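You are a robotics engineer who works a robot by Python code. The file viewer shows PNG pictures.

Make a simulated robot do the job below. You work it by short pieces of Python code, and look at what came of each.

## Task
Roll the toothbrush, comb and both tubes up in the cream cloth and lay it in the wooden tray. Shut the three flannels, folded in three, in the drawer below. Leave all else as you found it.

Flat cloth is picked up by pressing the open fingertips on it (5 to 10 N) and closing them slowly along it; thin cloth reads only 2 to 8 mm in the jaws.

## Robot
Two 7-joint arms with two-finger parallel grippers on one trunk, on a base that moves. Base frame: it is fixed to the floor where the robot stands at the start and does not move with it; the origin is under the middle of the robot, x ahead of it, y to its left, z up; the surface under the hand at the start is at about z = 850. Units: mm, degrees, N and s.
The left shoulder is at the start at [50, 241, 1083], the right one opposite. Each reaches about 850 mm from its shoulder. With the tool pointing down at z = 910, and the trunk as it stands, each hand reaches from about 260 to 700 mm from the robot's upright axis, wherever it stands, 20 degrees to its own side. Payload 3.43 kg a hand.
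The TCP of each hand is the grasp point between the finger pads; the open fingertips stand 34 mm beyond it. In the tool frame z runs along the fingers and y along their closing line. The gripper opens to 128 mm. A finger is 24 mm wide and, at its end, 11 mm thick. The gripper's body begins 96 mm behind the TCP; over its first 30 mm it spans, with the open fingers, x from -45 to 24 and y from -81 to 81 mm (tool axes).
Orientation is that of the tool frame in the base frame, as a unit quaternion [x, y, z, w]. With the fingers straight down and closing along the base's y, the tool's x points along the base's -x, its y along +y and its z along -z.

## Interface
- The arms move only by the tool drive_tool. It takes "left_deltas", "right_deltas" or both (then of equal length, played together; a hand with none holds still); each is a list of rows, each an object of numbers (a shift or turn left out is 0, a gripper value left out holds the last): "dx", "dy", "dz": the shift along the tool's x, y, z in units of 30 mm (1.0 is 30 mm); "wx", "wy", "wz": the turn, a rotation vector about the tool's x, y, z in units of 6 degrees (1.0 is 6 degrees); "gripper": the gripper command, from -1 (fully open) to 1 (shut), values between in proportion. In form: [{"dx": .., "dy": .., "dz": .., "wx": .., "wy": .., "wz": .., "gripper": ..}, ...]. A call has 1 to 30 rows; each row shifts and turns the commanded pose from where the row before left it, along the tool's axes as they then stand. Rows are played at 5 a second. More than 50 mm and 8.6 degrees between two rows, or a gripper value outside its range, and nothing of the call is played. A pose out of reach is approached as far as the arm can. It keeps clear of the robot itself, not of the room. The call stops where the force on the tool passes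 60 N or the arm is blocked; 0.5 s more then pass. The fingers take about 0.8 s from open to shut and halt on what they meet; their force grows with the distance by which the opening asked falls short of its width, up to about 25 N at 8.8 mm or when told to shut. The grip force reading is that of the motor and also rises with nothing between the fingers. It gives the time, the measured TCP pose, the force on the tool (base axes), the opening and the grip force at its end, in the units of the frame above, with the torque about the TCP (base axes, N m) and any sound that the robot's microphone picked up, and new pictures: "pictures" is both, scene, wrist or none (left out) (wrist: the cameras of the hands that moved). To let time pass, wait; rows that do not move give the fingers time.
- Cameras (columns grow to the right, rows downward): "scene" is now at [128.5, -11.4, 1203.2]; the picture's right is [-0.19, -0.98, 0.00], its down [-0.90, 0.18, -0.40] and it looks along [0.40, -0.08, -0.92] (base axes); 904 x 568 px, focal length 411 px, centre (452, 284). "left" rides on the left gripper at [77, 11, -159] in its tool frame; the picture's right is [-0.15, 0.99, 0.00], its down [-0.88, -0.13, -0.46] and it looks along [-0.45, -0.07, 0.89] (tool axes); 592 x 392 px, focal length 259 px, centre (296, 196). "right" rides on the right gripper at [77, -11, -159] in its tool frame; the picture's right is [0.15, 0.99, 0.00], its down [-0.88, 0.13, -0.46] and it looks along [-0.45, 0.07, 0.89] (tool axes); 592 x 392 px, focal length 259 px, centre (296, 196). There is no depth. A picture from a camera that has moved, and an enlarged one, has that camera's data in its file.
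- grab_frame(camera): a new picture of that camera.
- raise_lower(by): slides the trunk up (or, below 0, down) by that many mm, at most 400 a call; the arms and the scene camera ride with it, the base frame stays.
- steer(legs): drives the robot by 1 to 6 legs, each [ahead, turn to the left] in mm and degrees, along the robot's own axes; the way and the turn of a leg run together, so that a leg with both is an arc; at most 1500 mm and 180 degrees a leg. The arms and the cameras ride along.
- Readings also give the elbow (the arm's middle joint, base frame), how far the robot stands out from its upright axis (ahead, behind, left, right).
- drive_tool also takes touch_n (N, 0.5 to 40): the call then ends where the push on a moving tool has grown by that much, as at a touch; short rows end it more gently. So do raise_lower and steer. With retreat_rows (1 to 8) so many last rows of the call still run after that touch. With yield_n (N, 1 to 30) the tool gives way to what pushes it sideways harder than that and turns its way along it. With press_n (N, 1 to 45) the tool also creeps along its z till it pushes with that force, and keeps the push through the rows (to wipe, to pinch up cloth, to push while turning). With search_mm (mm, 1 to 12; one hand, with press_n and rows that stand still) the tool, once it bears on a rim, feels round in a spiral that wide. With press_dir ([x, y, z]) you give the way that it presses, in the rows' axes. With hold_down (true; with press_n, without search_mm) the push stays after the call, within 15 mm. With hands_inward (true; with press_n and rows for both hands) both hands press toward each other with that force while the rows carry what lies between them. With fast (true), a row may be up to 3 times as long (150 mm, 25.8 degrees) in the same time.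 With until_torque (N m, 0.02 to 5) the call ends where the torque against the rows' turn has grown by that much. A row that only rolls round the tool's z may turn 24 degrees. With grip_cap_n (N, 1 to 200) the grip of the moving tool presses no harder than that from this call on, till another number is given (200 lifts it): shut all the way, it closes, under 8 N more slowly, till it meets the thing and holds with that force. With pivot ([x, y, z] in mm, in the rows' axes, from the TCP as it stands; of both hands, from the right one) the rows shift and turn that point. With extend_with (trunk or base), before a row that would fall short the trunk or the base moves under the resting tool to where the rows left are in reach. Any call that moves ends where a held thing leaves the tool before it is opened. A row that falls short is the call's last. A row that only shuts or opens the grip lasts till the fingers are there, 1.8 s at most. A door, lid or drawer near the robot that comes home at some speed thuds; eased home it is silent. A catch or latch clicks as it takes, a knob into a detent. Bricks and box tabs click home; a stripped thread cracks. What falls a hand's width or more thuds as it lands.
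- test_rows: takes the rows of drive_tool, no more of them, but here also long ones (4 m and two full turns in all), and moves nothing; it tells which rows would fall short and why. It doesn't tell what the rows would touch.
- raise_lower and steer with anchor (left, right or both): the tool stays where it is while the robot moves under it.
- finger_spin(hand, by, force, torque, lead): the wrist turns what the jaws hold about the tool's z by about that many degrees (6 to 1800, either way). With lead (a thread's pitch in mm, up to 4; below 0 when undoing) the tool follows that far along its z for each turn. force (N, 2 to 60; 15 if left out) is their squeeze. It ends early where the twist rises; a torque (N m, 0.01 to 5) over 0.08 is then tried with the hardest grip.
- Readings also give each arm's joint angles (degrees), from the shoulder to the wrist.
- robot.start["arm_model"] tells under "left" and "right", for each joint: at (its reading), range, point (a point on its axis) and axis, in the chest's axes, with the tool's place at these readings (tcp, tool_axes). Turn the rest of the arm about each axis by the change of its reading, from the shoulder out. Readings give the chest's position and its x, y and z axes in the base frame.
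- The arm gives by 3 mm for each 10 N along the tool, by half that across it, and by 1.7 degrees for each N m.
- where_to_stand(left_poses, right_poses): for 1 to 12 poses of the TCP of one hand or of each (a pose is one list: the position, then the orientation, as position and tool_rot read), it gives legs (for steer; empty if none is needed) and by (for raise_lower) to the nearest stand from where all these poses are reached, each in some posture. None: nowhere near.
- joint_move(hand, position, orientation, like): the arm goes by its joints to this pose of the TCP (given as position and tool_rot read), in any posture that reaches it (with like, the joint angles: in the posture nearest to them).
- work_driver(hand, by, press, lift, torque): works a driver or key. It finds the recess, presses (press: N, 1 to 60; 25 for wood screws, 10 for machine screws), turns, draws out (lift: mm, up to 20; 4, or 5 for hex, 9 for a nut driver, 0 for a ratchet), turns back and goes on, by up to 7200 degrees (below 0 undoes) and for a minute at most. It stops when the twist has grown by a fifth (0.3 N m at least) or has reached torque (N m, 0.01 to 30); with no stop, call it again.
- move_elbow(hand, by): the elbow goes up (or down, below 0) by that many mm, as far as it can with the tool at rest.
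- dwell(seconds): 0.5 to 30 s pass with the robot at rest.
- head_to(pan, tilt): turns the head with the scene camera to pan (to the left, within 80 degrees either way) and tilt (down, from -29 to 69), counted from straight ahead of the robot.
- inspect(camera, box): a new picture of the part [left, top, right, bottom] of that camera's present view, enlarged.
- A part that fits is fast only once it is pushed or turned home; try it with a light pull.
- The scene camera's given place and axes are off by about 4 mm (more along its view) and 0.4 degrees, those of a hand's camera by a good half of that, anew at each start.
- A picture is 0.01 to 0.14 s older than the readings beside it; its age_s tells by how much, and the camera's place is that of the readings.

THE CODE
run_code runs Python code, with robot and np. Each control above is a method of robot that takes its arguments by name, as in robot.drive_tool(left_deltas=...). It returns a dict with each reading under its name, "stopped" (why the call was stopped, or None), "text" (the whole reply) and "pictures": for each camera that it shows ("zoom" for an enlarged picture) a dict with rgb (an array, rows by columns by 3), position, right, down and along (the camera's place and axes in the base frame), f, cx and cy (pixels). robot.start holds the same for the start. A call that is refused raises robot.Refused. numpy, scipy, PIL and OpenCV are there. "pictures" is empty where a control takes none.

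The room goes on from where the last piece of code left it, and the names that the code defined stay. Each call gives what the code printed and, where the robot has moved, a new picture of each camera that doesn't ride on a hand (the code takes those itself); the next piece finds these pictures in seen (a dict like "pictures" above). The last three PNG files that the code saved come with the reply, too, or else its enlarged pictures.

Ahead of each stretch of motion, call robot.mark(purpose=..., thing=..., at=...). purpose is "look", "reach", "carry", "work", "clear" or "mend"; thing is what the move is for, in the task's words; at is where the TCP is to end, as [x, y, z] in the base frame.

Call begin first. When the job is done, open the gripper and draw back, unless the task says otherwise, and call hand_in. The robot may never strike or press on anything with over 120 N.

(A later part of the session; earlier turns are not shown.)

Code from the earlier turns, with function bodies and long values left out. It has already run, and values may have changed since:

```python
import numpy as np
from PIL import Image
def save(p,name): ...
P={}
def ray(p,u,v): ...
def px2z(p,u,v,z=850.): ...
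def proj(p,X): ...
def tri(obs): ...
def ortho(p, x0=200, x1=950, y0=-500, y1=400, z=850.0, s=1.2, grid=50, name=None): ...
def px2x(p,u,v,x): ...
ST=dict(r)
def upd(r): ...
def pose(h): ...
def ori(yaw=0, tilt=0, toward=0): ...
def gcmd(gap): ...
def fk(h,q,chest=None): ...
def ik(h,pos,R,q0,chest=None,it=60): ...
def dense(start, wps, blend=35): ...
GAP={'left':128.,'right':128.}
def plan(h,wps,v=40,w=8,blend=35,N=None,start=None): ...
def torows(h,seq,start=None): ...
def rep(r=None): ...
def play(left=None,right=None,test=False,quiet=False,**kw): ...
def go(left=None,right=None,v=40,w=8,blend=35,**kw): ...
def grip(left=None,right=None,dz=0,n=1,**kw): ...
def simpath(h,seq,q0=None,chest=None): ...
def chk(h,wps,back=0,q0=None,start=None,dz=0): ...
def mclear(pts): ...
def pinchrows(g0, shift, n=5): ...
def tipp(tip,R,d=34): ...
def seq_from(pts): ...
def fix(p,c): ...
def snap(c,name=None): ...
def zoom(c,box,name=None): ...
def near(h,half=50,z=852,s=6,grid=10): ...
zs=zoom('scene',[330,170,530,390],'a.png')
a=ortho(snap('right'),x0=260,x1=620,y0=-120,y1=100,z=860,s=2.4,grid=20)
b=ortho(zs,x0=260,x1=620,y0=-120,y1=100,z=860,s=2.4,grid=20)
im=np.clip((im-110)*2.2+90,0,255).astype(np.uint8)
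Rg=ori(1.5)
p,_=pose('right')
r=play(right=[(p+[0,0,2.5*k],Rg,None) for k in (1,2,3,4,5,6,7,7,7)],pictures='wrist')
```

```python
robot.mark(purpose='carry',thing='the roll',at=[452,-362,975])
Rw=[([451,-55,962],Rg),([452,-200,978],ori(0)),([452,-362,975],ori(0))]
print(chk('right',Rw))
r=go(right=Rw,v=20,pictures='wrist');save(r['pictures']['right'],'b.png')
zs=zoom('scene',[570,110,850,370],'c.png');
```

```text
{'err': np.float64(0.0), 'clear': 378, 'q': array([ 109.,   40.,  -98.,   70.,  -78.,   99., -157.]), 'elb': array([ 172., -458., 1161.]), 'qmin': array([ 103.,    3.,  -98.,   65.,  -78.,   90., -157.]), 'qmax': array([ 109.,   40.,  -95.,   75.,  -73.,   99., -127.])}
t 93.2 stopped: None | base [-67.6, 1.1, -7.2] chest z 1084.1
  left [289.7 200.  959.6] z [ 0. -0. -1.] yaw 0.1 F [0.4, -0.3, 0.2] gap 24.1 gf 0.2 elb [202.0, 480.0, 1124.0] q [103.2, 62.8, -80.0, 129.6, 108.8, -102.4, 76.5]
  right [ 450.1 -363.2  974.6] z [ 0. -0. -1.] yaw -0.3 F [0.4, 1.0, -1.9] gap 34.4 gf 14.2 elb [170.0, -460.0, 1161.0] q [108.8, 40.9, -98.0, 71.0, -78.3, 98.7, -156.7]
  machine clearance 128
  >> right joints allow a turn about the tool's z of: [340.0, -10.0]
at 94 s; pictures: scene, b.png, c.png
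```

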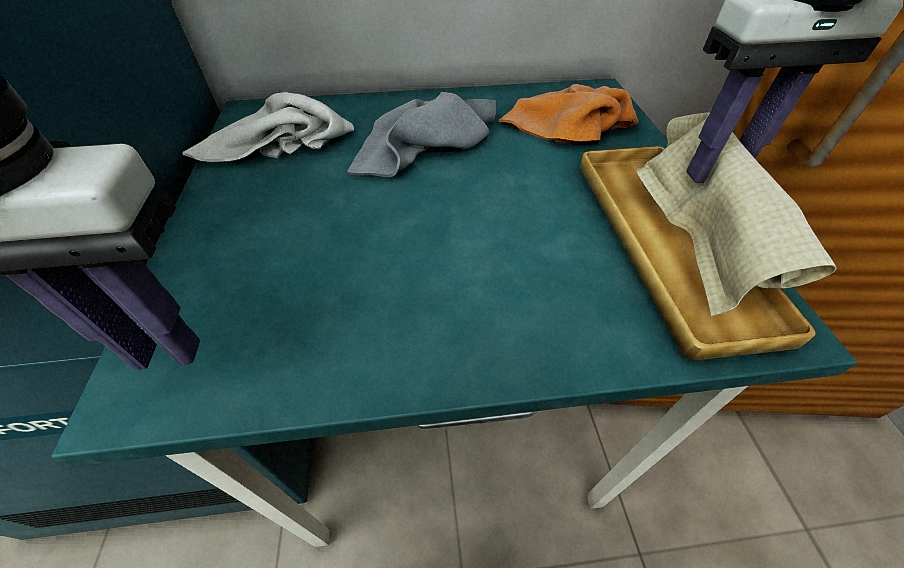

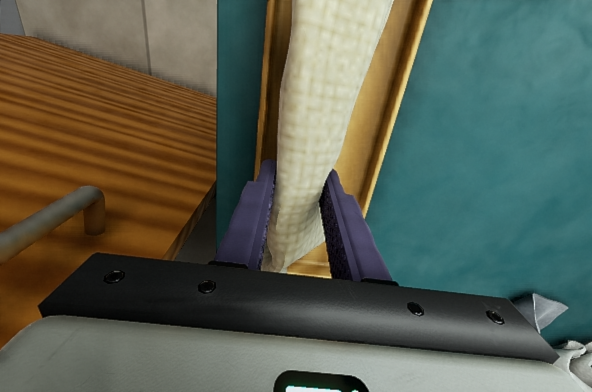

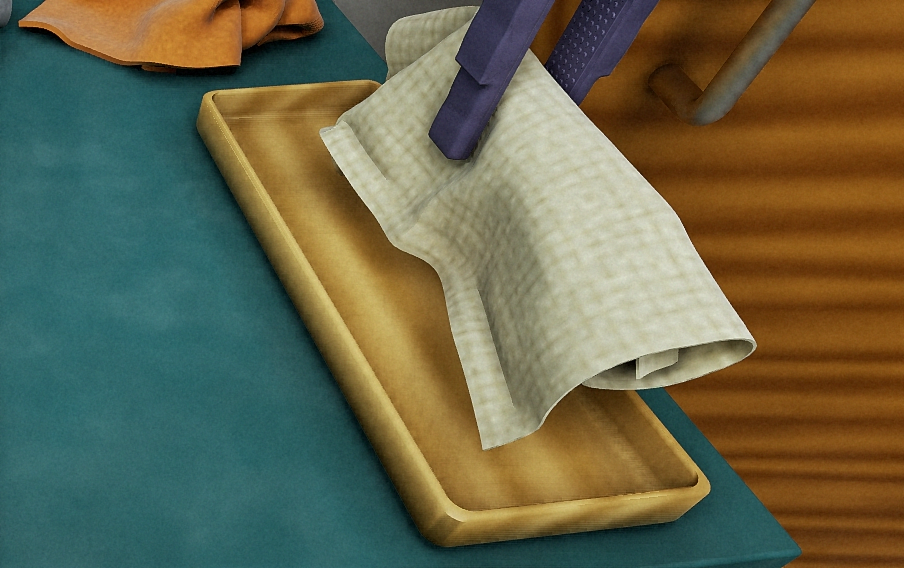

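```python
print('near corner',px2x(zs,483,450,290),px2x(zs,483,450,300),' hem root',px2x(zs,540,428,290))
print('near end of tube',px2x(zs,757,346,287),px2x(zs,582,385,287),px2x(zs,670,390,287),px2x(zs,690,338,287))
print('mid',px2x(zs,395,245,440),'far',px2x(zs,320,130,550),px2x(zs,386,45,580))
print('finger',px2x(zs,460,159,438))
pr_=snap('right')
a=ortho(pr_,x0=240,x1=640,y0=-460,y1=-230,z=880,s=2,grid=20);b=ortho(pr_,x0=240,x1=640,y0=-460,y1=-230,z=955,s=2,grid=20)
Image.fromarray(np.hstack([a,b])).save('o1.png')
r0=dict(P['r0']);r0['position']=np.array(r0['position'])+[-3.5,-2.5,0]
print('rim corners',tri([(r0,291,239),(zs,209,93)]),tri([(r0,186,229),(zs,379,83)]))
print('handle',tri([(pr_,92,196),(zs,712,112)]),tri([(pr_,95,228),(zs,662,82)]))
snap('left','a.png');
```

```text
near corner [ 290.   -294.3   895.81] [ 300.   -308.11  879.62]  hem root [ 290.   -314.    909.05]
near end of tube [ 287.   -377.32  957.48] [ 287.   -311.49  942.5 ] [ 287.   -356.95  932.68] [ 287.   -341.72  966.81]
mid [ 440.   -331.36  881.74] far [ 550.   -332.8   883.42] [ 580.   -375.32  922.9 ]
finger [ 438.   -340.26  941.36]
rim corners (array([ 607.91, -278.66,  879.06]), [array([-0.4, -0.7]), array([-0.9, -1.1])]) (array([ 614.72, -405.06,  873.8 ]), [array([-1.3, -1.5]), array([-3. , -1.7])])
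handle (array([ 514.21, -563.83,  902.96]), [array([-1.6, -1.6]), array([-3.6, -1.3])]) (array([ 566.62, -578.72,  889.6 ]), [array([0.2, 0.2]), array([0.4, 0.3])])
at 94 s; pictures: o1.png, a.png
```

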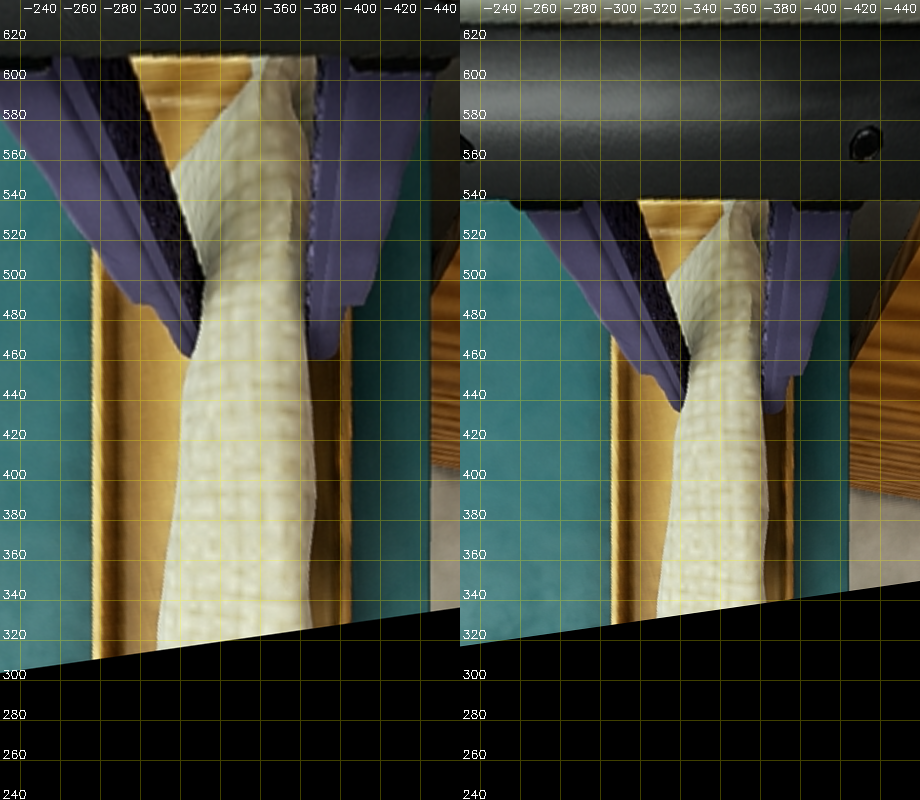

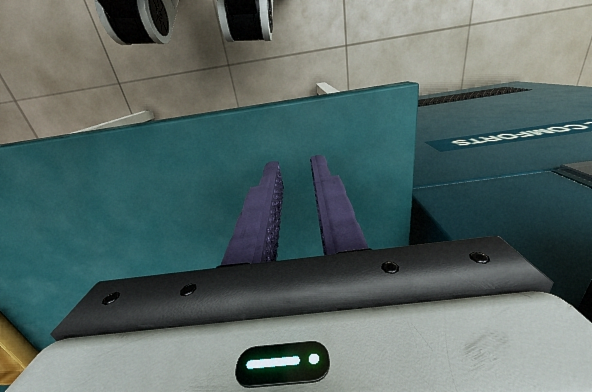

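```python
robot.mark(purpose='work',thing='roll the loose end under and lay the roll in the tray',at=[452,-375,947])
R1=ori(3,32,-90)
Rw=[(tipp([452,-385,938],ori(2,20,-90)),ori(2,20,-90)),(tipp([452,-391,918],R1),R1)]
print(chk('right',Rw))
t=go(right=Rw,v=14,w=6,test=True)
if 'every row' in t:
    r=go(right=Rw,v=14,w=6,pictures='wrist');save(r['pictures']['right'],'b.png')
    zs=zoom('scene',[570,110,850,370],'c.png');
```

```text
{'err': np.float64(0.0), 'clear': 580, 'q': array([ 110.,   30., -110.,   79.,  -97.,  103., -147.]), 'elb': array([ 204., -416., 1172.]), 'qmin': array([ 110.,   30., -110.,   72.,  -97.,  100., -156.]), 'qmax': array([ 111.,   40., -100.,   79.,  -81.,  103., -147.])}
7 rows: every row is in reach
t 95.3 stopped: None | base [-67.6, 1.1, -7.2] chest z 1084.1
  left [289.8 200.  959.6] z [ 0. -0. -1.] yaw 0.1 F [0.2, -0.3, 0.2] gap 24.1 gf 0.1 elb [202.0, 479.0, 1124.0] q [103.2, 62.7, -80.0, 129.6, 108.8, -102.4, 76.5]
  right [ 451.8 -372.7  946.6] z [ 0.   -0.53 -0.85] yaw 3.6 F [-1.2, -0.4, -0.9] gap 34.2 gf 13.8 elb [203.0, -417.0, 1170.0] q [109.5, 30.5, -109.5, 79.1, -97.2, 103.7, -147.0]
  machine clearance 128
  >> right joints allow a turn about the tool's z of: [320.0, -20.0]
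at 96 s; pictures: scene, b.png, c.png
```

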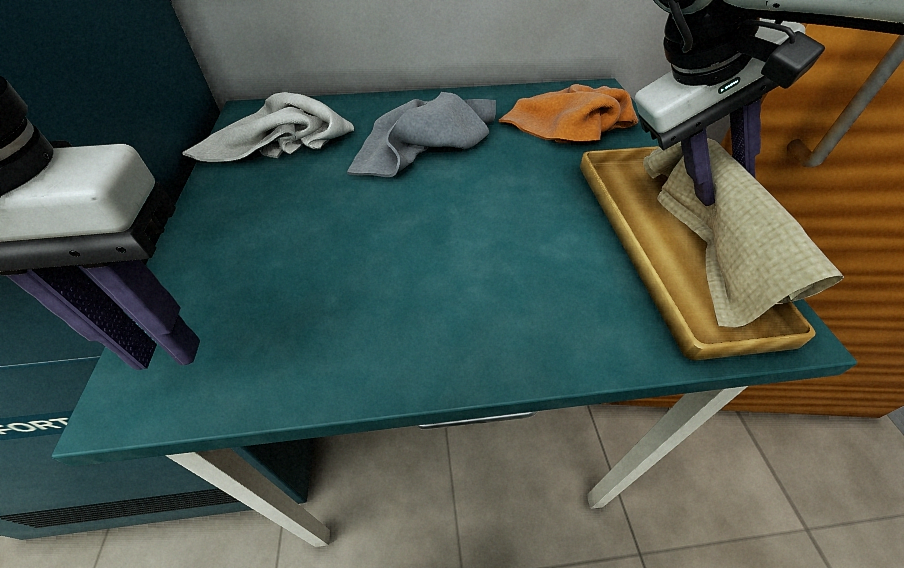

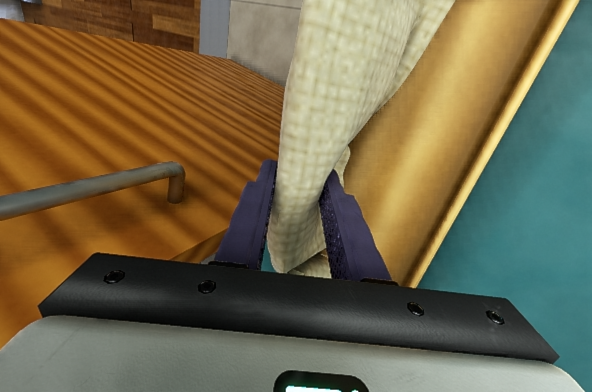

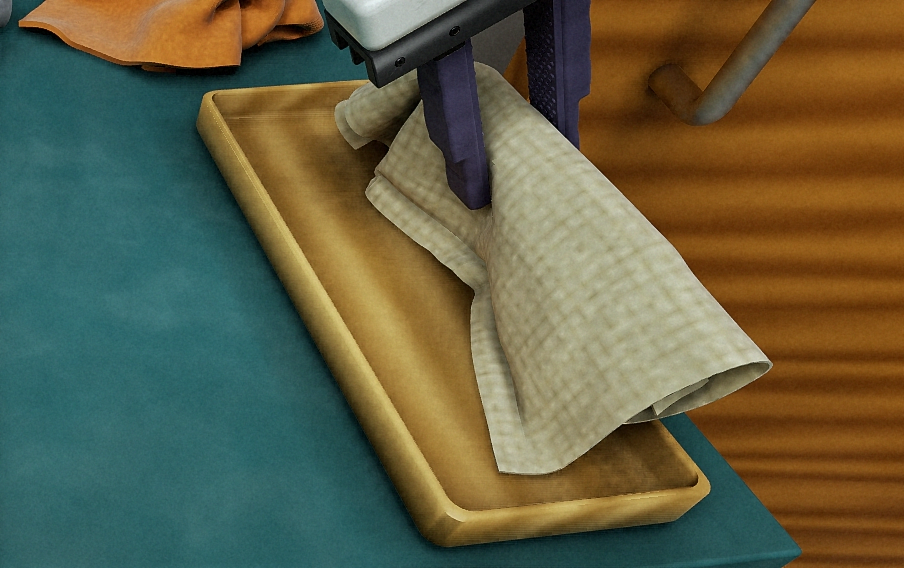

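```python
for nm,(u,v) in dict(nearcorner=(500,472),hemroot=(552,471),mid=(474,291),far=(366,193),farend=(355,148),farend2=(335,108)).items():
    print(nm,px2z(zs,u,v,857),px2z(zs,u,v,867))
print('near end',px2x(zs,772,366,287),px2x(zs,625,422,287))
zoom('scene',[630,130,750,240],'a.png');zoom('scene',[680,230,850,350],'b.png');zoom('right',[260,0,480,290],'c.png');
```

```text
nearcorner [ 300.47 -328.81  857.  ] [ 294.66 -320.24  867.  ]
hemroot [ 297.97 -354.54  857.  ] [ 292.23 -345.26  867.  ]
mid [ 421.88 -381.58  857.  ] [ 412.76 -371.57  867.  ]
far [ 515.7  -358.83  857.  ] [ 504.03 -349.44  867.  ]
farend [ 563.01 -372.73  857.  ] [ 550.04 -362.96  867.  ]
farend2 [ 610.42 -379.14  857.  ] [ 596.16 -369.2   867.  ]
near end [ 287.   -395.55  942.77] [ 287.   -350.34  911.62]
at 96 s; pictures: a.png, b.png, c.png
```

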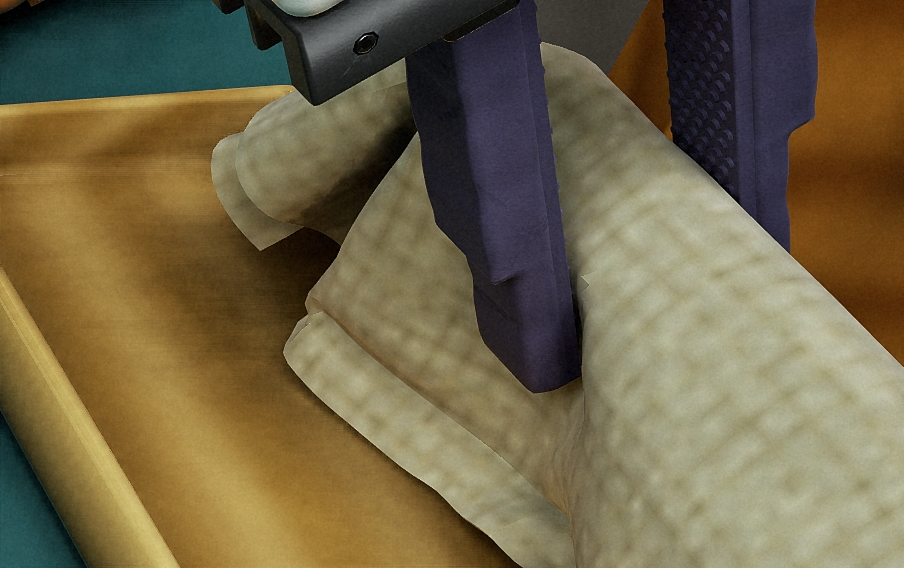

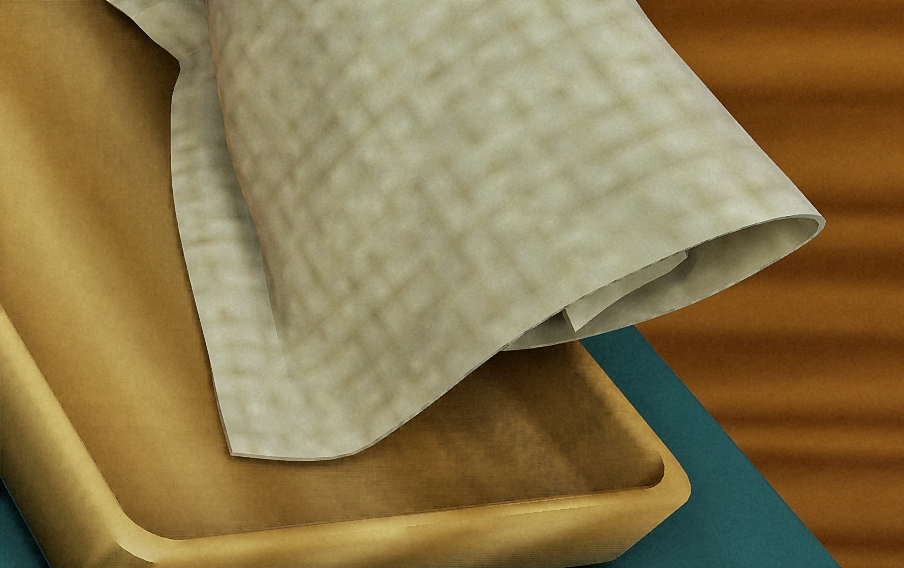

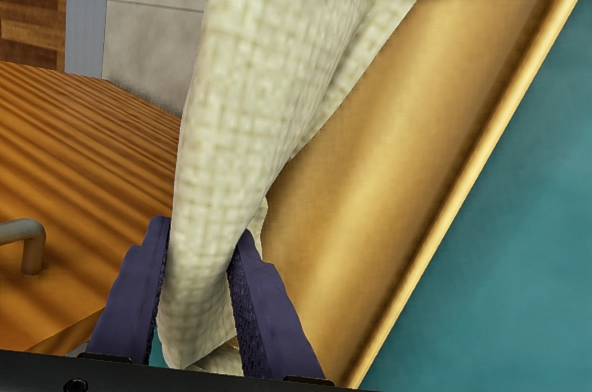

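```python
def W(x,y,z,yaw,t): 
    R=ori(yaw,t,-90);return (tipp([x,y,z],R),R)
Rw=[W(462,-398,932,8,33),W(464,-396,924,8,33),W(463,-378,922,6,32),W(460,-360,914,4,29),W(457,-347,902,3,24)]
t=go(right=Rw,v=9,w=5,blend=6,test=True)
if 'every row' in t:
    r=go(right=Rw,v=9,w=5,blend=6,pictures='wrist');save(r['pictures']['right'],'b.png')
    zs=zoom('scene',[570,110,850,370],'c.png');
```

```text
10 rows: every row is in reach
t 98.6 stopped: stopped in row 10 (right hand): the held thing left the tool; the commanded pose is now the measured one | base [-67.6, 1.1, -7.2] chest z 1084.0
  left [289.7 200.1 959.6] z [ 0. -0. -1.] yaw 0.1 F [0.7, -0.4, 0.3] gap 24.1 gf 0.0 elb [202.0, 479.0, 1124.0] q [103.2, 62.7, -80.0, 129.6, 108.9, -102.4, 76.5]
  right [ 456.9 -333.1  933.4] z [ 0.   -0.41 -0.91] yaw 3.3 F [-1.2, -0.9, -1.6] gap 14.9 gf 0.1 elb [210.0, -409.0, 1165.0] q [107.9, 28.8, -106.9, 77.2, -91.8, 100.7, -145.6]
  machine clearance 128
  >> right joints allow a turn about the tool's z of: [320.0, -20.0]
  >> stopped in row 10 (right hand): the held thing left the tool; the commanded pose is now the measured one
at 100 s; pictures: scene, b.png, c.png
```

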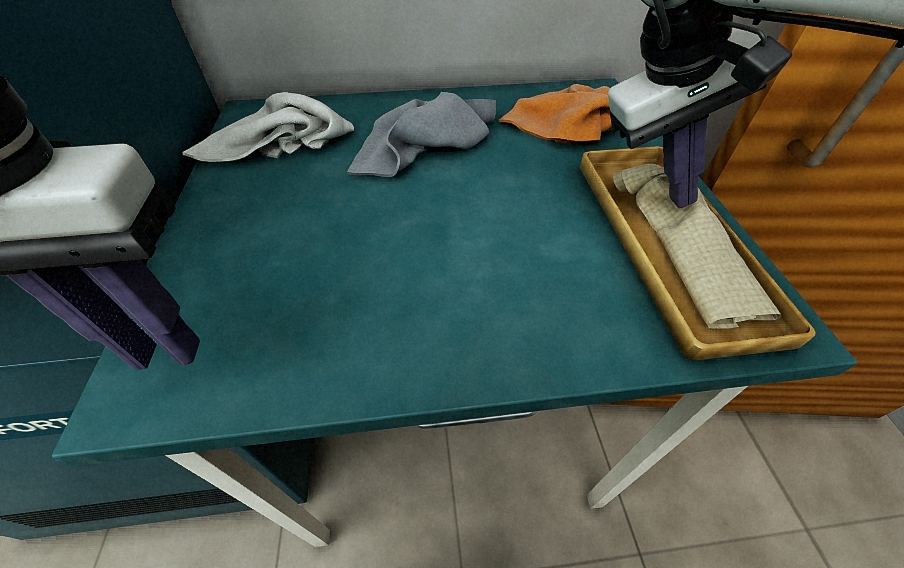

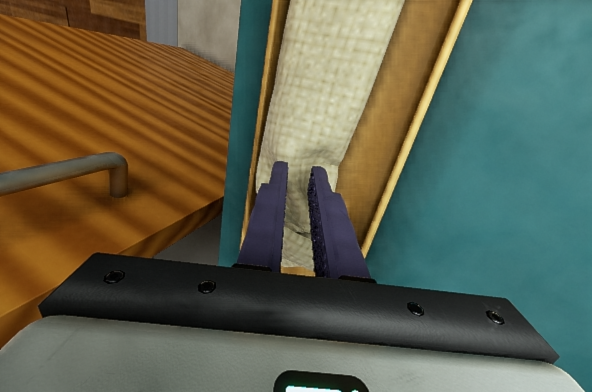

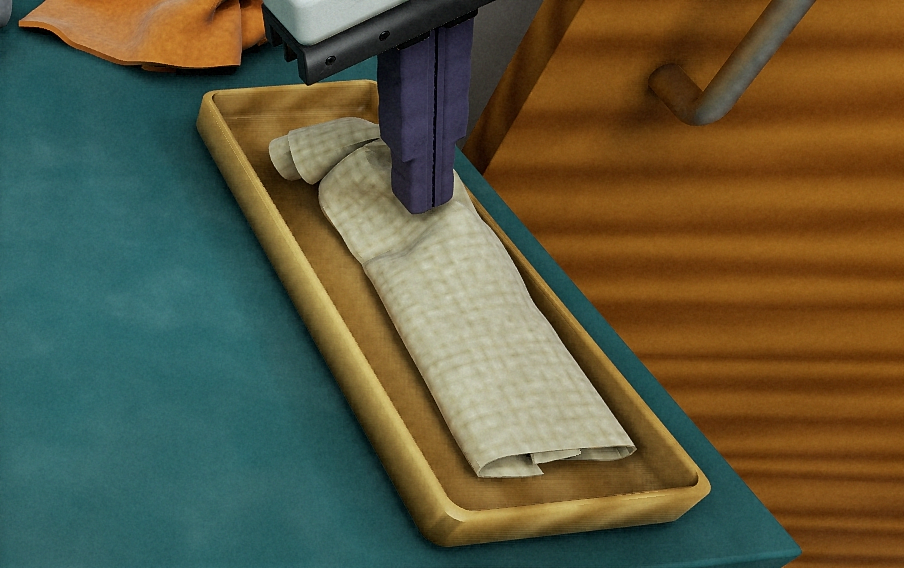

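```python
GAP['right']=ST['right_finger_gap']
robot.mark(purpose='clear',thing='the roll',at=[500,-320,990])
r=go(right=[([470,-325,975],ori(0,12,-90)),([520,-320,990],ori(0),90)],v=25)
pr_=snap('right','a.png')
zs=zoom('scene',[600,140,830,350],'b.png')
a=ortho(pr_,x0=250,x1=630,y0=-430,y1=-250,z=866,s=2.6,grid=20);b=ortho(zs,x0=250,x1=630,y0=-430,y1=-250,z=866,s=2.6,grid=20)
Image.fromarray(np.hstack([a,b])).save('o1.png')
```

```text
t 101.7 stopped: None | base [-67.6, 1.1, -7.2] chest z 1084.0
  left [289.6 200.  959.7] z [ 0. -0. -1.] yaw 0.1 F [0.6, -0.3, 0.0] gap 24.1 gf 0.0 elb [202.0, 479.0, 1124.0] q [103.2, 62.7, -80.0, 129.6, 108.9, -102.4, 76.5]
  right [ 519.9 -319.7  990. ] z [ 0.  0. -1.] yaw 0.3 F [-0.5, 0.2, -1.8] gap 90.2 gf 0.1 elb [230.0, -373.0, 1165.0] q [106.3, 21.4, -96.3, 42.5, -79.5, 101.0, -165.9]
  machine clearance 129
  >> right joints allow a turn about the tool's z of: [340.0, 0.0]
at 102 s; pictures: scene, a.png, b.png, o1.png
```

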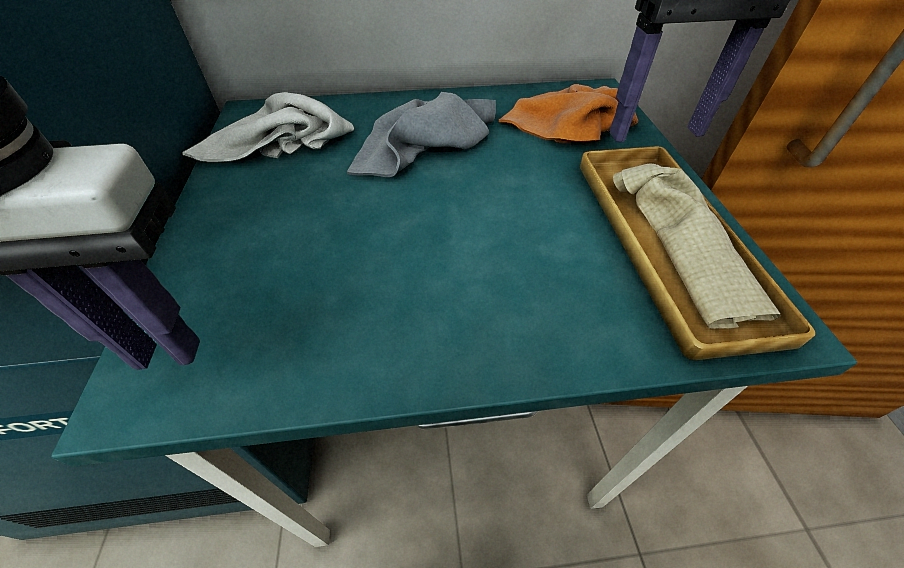

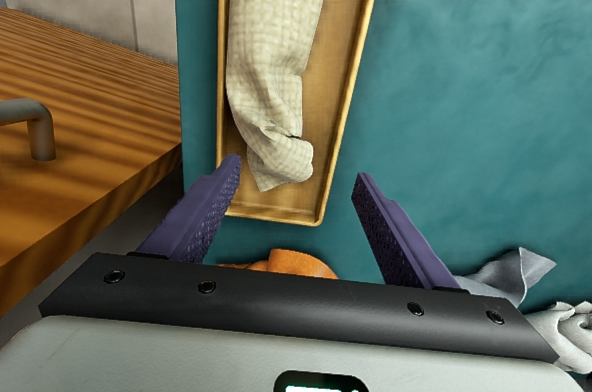

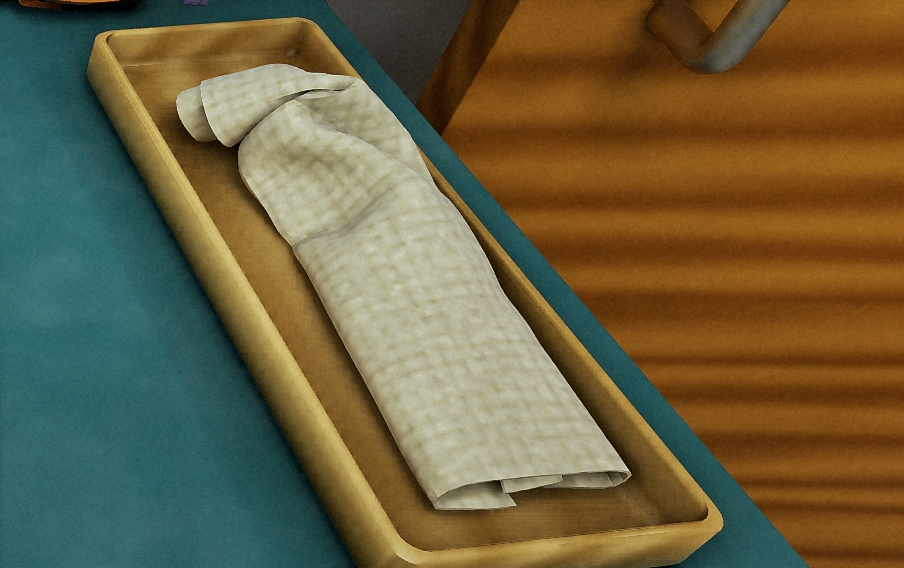

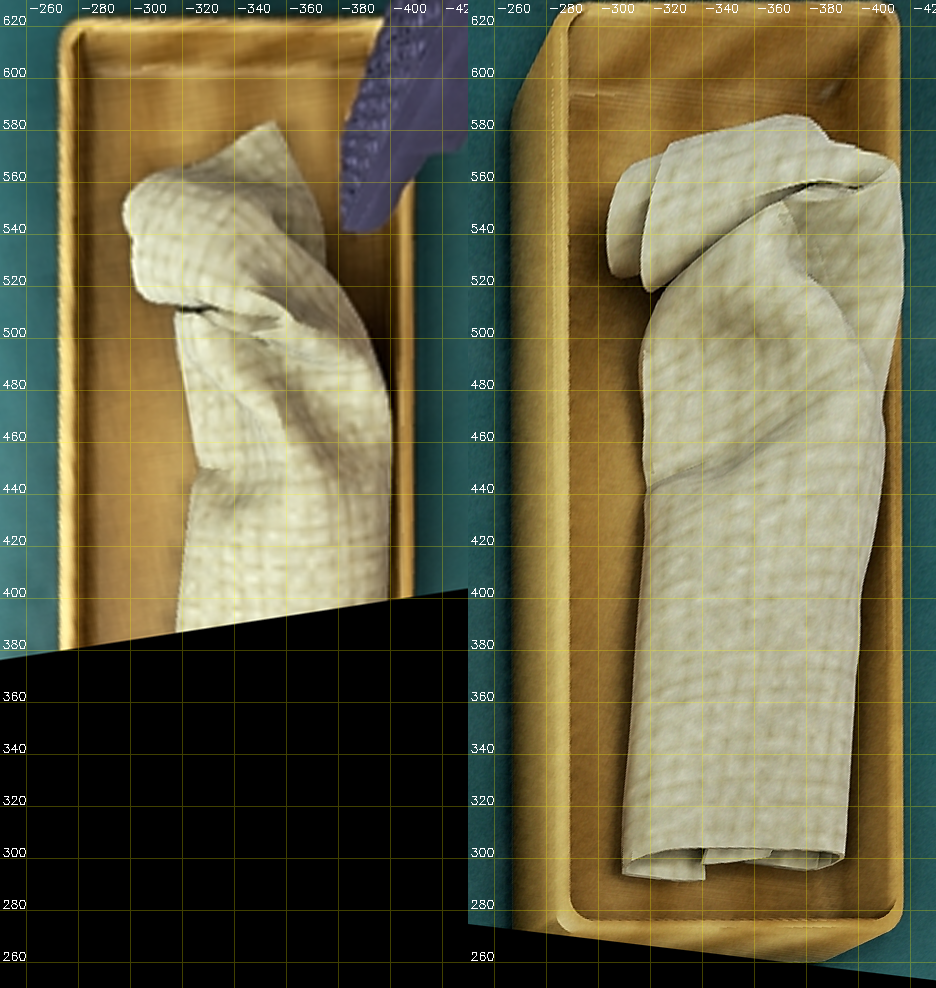

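```python
robot.mark(purpose='mend',thing='the roll',at=[485,-360,932])
r=go(right=[([485,-360,932],ori(0),56)],v=25)
pr_=snap('right','a.png');zr=zoom('right',[190,20,400,230],'b.png')
a=ortho(zr,x0=380,x1=580,y0=-430,y1=-290,z=878,s=4.5,grid=10);b=ortho(zr,x0=380,x1=580,y0=-430,y1=-290,z=864,s=4.5,grid=10)
Image.fromarray(np.hstack([a,b])).save('o1.png')
```

```text
t 103.0 stopped: None | base [-67.6, 1.1, -7.2] chest z 1084.0
  left [289.7 200.2 959.6] z [ 0. -0. -1.] yaw 0.1 F [0.5, -0.2, -0.2] gap 24.1 gf 0.1 elb [202.0, 480.0, 1124.0] q [103.2, 62.8, -80.0, 129.6, 108.9, -102.4, 76.5]
  right [ 484.9 -360.2  932.4] z [-0. -0. -1.] yaw -0.2 F [-0.1, 0.9, 0.4] gap 57.1 gf 0.1 elb [196.0, -438.0, 1139.0] q [102.6, 35.3, -97.1, 61.4, -81.2, 95.1, -160.8]
  machine clearance 128
  >> right joints allow a turn about the tool's z of: [340.0, -10.0]
at 103 s; pictures: scene, a.png, b.png, o1.png
```

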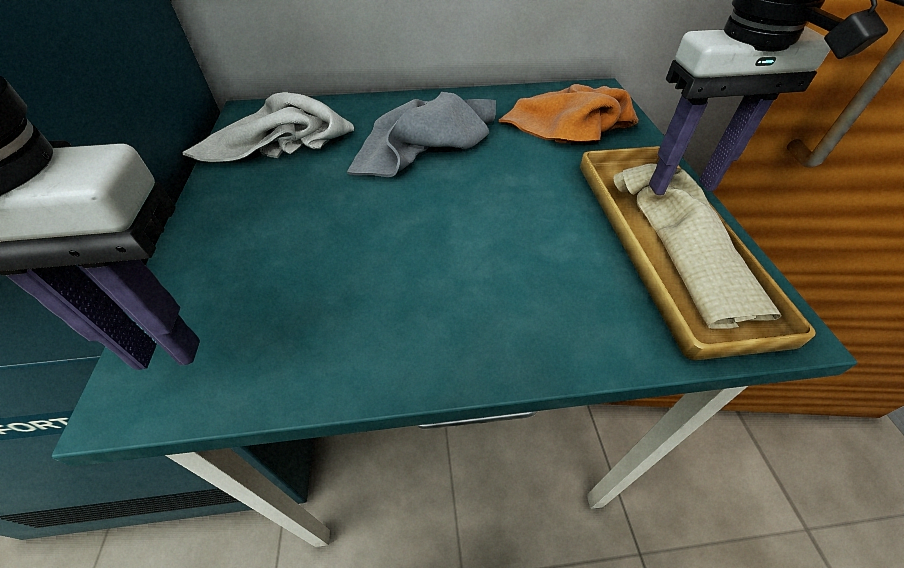

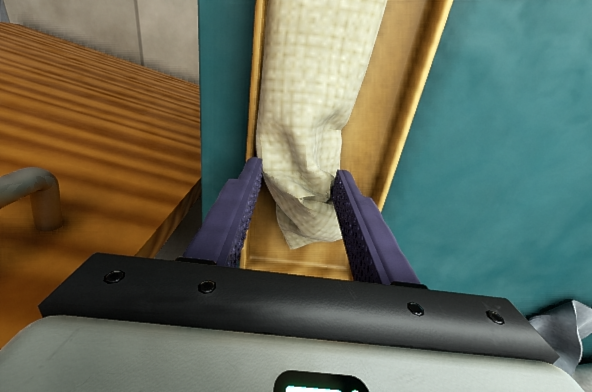

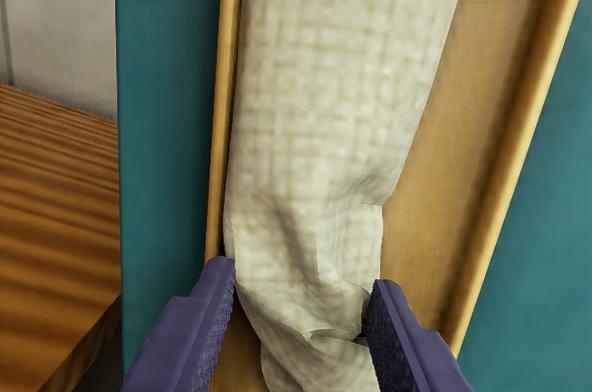

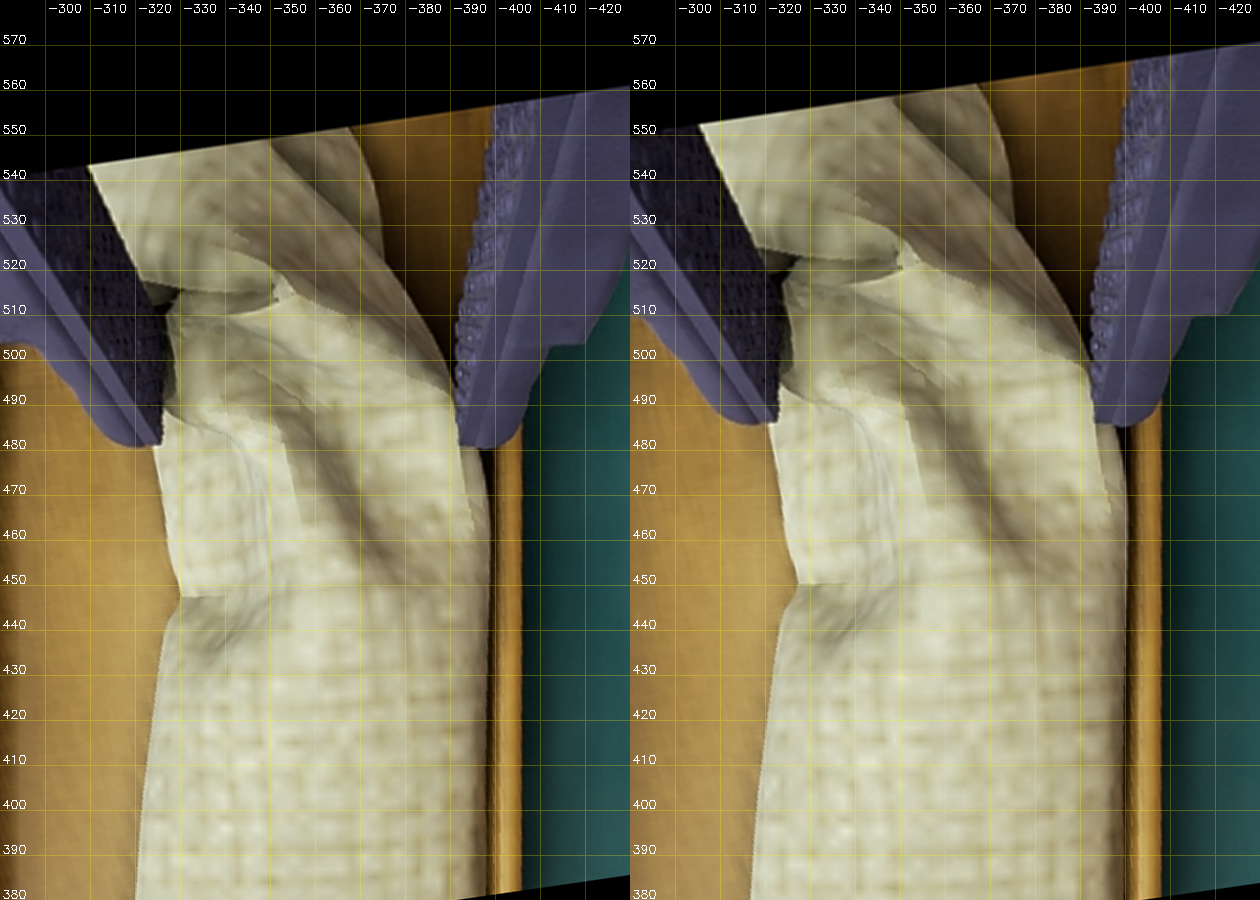

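```python
robot.mark(purpose='mend',thing='the roll',at=[445,-356,915])
r=go(right=[([445,-379,932],ori(0),14)],v=20,quiet=True)
r=go(right=[([445,-379,900],ori(0))],v=4,touch_n=5)
zoom('scene',[600,140,830,350],'a.png')
if r['stopped']:
    r=upd(robot.drive_tool(right_deltas=[dict(dy=4/30)]*6,press_n=4));rep(r)
    zs=zoom('scene',[600,140,830,350],'b.png');zr=zoom('right',[190,20,400,230],'c.png')
```

```text
t 106.5 stopped: stopped in row 8 (right hand): the force on the tool changed by as much as was asked; the commanded pose now lies on the row's line, as far along as the tool got | base [-67.6, 1.1, -7.2] chest z 1083.9
  left [289.5 200.2 959.6] z [ 0. -0. -1.] yaw 0.1 F [1.5, -0.6, -0.5] gap 24.1 gf 0.1 elb [202.0, 479.0, 1124.0] q [103.2, 62.7, -80.0, 129.6, 108.9, -102.4, 76.5]
  right [ 445.2 -378.6  911. ] z [ 0.  0. -1.] yaw 0.3 F [0.0, -1.1, 1.5] gap 14.2 gf 0.1 elb [161.0, -477.0, 1128.0] q [101.4, 45.2, -96.9, 75.2, -82.4, 93.0, -157.5]
  machine clearance 129
  >> right joints allow a turn about the tool's z of: [330.0, -10.0]
  >> stopped in row 8 (right hand): the force on the tool changed by as much as was asked; the commanded pose now lies on the row's line, as far along as the tool got
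t 109.6 stopped: None | base [-67.6, 1.1, -7.2] chest z 1084.0
  left [289.4 200.3 959.7] z [ 0. -0. -1.] yaw 0.1 F [1.4, -0.7, -0.6] gap 24.1 gf 0.0 elb [202.0, 479.0, 1124.0] q [103.2, 62.7, -80.0, 129.6, 108.9, -102.4, 76.5]
  right [ 444.9 -354.5  910.3] z [ 0. -0. -1.] yaw 0.1 F [-1.5, -1.1, 3.2] gap 14.2 gf 0.0 elb [168.0, -471.0, 1128.0] q [101.2, 43.5, -96.6, 77.4, -82.5, 92.8, -153.4]
  machine clearance 129
  >> right joints allow a turn about the tool's z of: [330.0, -10.0]
at 110 s; pictures: scene, a.png, b.png, c.png
```

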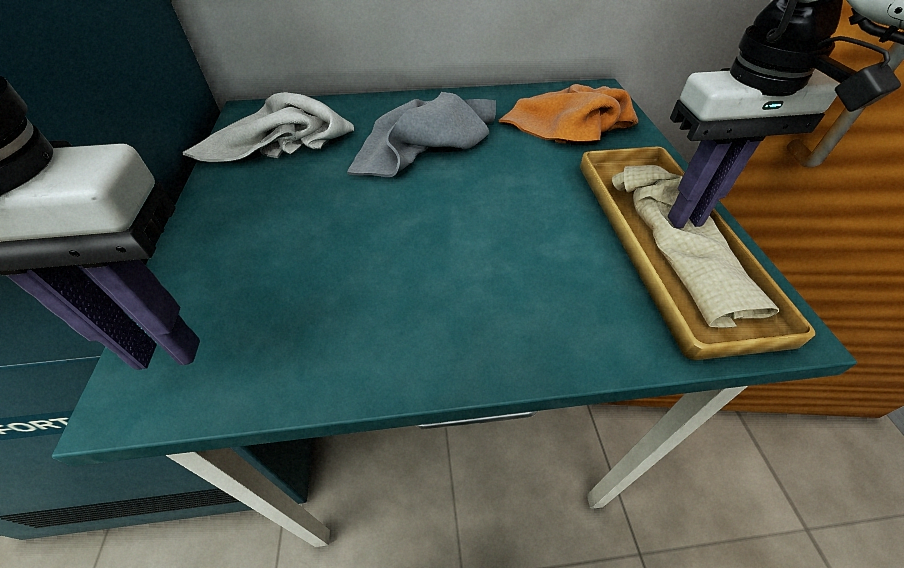

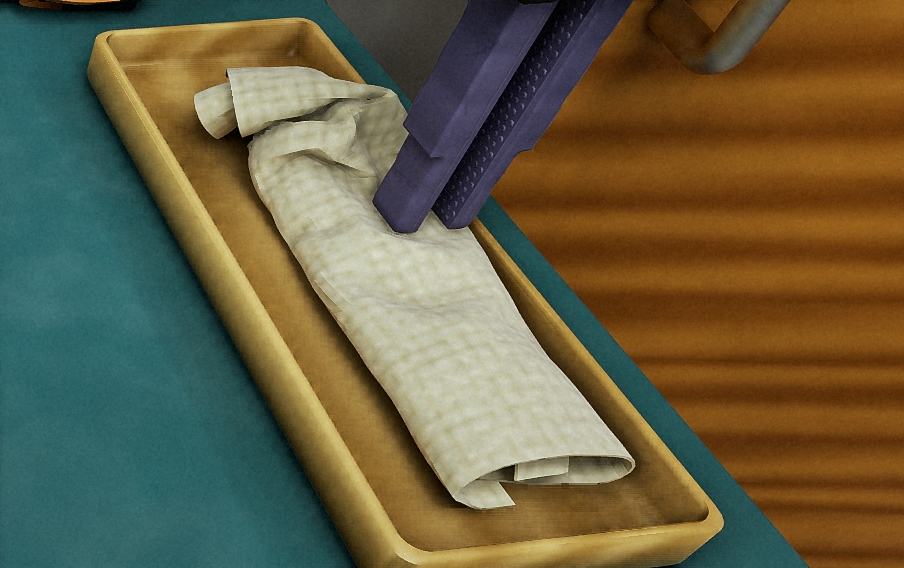

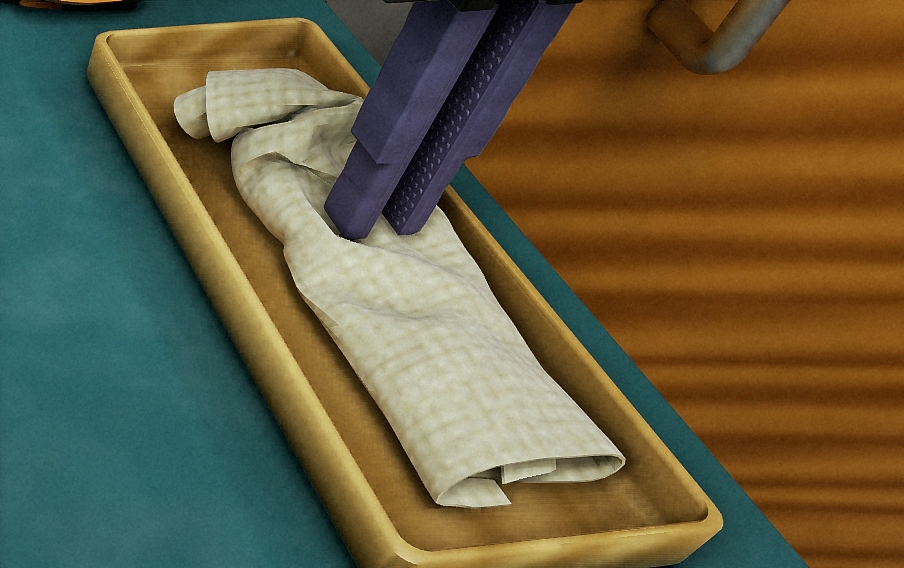

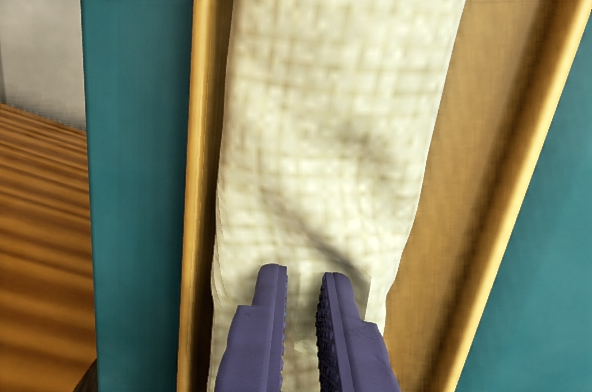

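```python
a=ortho(zr,x0=280,x1=600,y0=-420,y1=-270,z=866,s=3,grid=10);b=ortho(zs,x0=280,x1=600,y0=-420,y1=-270,z=866,s=3,grid=10)
Image.fromarray(np.hstack([a,b])).save('o1.png')
zoom('scene',[690,285,800,345],'a.png');zoom('scene',[605,150,715,240],'b.png');
```

```text
at 110 s; pictures: o1.png, a.png, b.png
```

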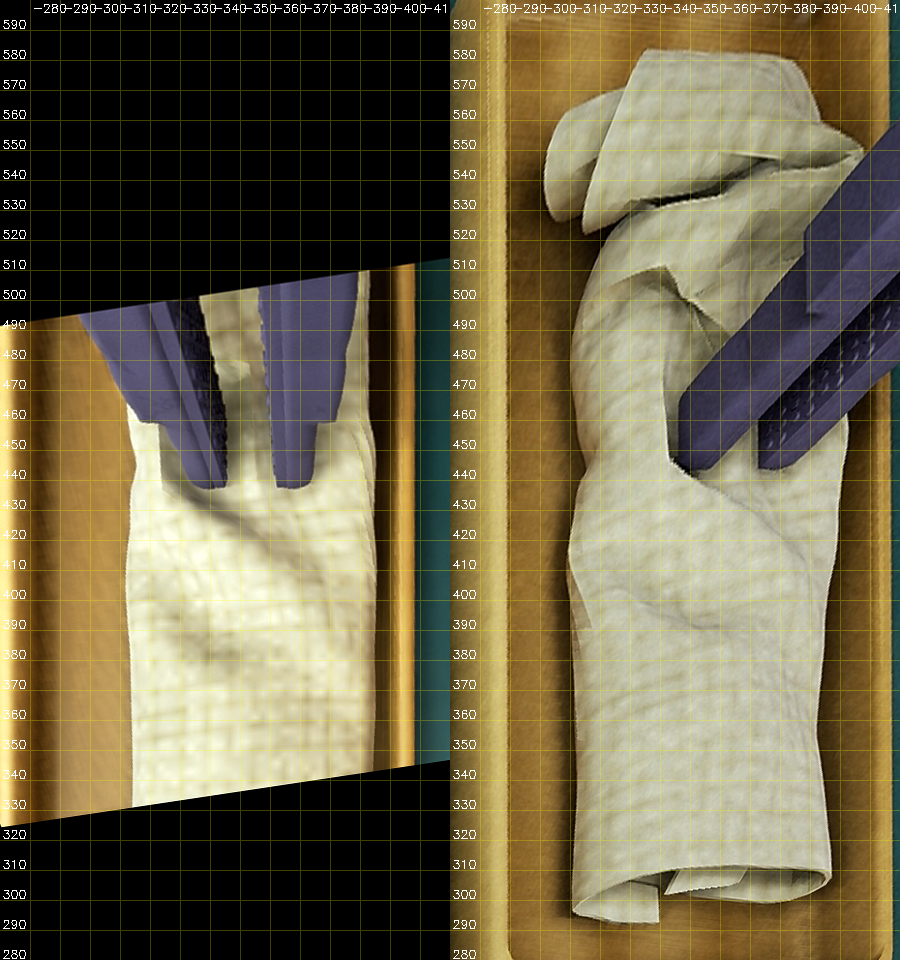

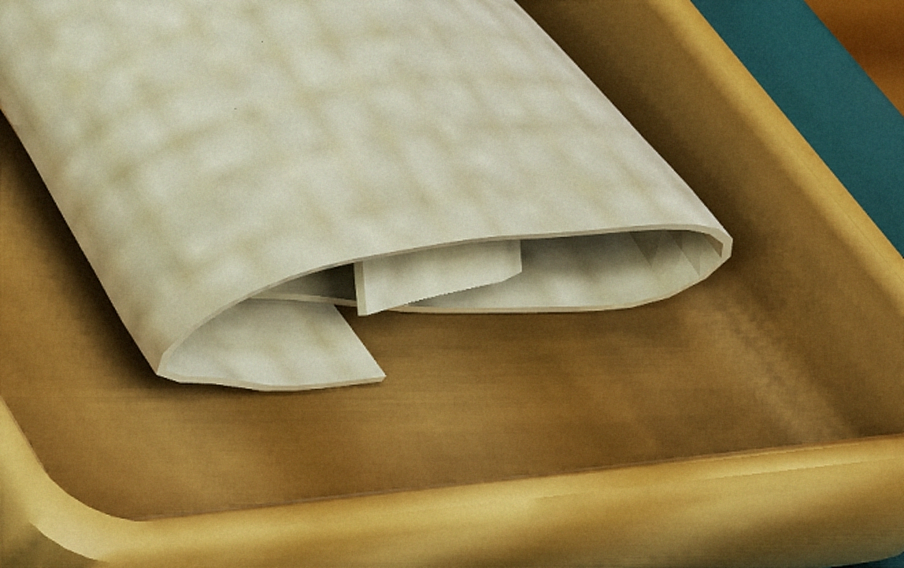

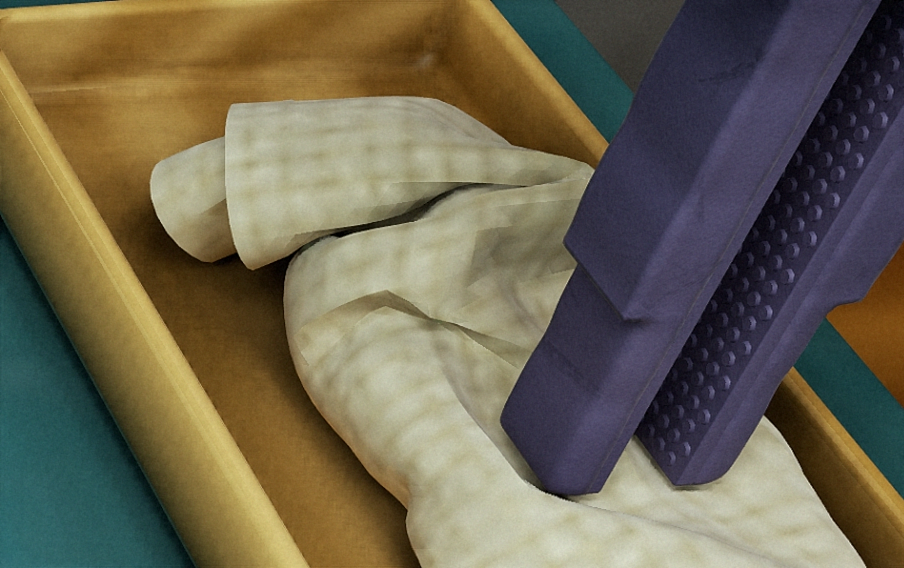

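```python
robot.mark(purpose='mend',thing='the roll, far end',at=[545,-325,940])
Rw=[([447,-354,950],ori(-8)),([542,-326,945],ori(-110),68)]
print(chk('right',Rw))
t=go(right=Rw,test=True)
if 'every row' in t:
    r=go(right=Rw)
    pr_=snap('right','a.png');zs=zoom('scene',[590,140,720,240],'b.png')
    zr=zoom('right',[180,40,420,260])
    a=ortho(zr,x0=450,x1=630,y0=-420,y1=-260,z=866,s=4,grid=10);b=ortho(zs,x0=450,x1=630,y0=-420,y1=-260,z=866,s=4,grid=10)
    Image.fromarray(np.hstack([a,b])).save('o1.png')
```

```text
{'err': np.float64(0.2), 'clear': 658, 'q': array([ 102.,   17., -100.,   33.,  -78.,   96.,  -61.]), 'elb': array([ 244., -352., 1144.]), 'qmin': array([ 102.,   17., -100.,   33.,  -81.,   95., -149.]), 'qmax': array([105.,  43., -96.,  76., -78.,  97., -61.])}
15 rows: every row is in reach
t 112.9 stopped: None | base [-67.6, 1.1, -7.2] chest z 1084.0
  left [289.7 200.1 959.6] z [ 0. -0. -1.] yaw 0.1 F [0.9, -0.1, 0.0] gap 24.1 gf 0.1 elb [202.0, 479.0, 1124.0] q [103.2, 62.7, -80.0, 129.6, 108.9, -102.4, 76.5]
  right [ 542.4 -326.3  941.7] z [-0.01  0.01 -1.  ] yaw -109.9 F [-0.3, 0.7, -0.7] gap 66.2 gf 0.0 elb [247.0, -349.0, 1139.0] q [101.0, 16.4, -97.5, 31.3, -80.4, 97.2, -62.0]
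  machine clearance 128
  >> right joints allow a turn about the tool's z of: [230.0, -110.0]
at 113 s; pictures: scene, a.png, b.png, o1.png
```

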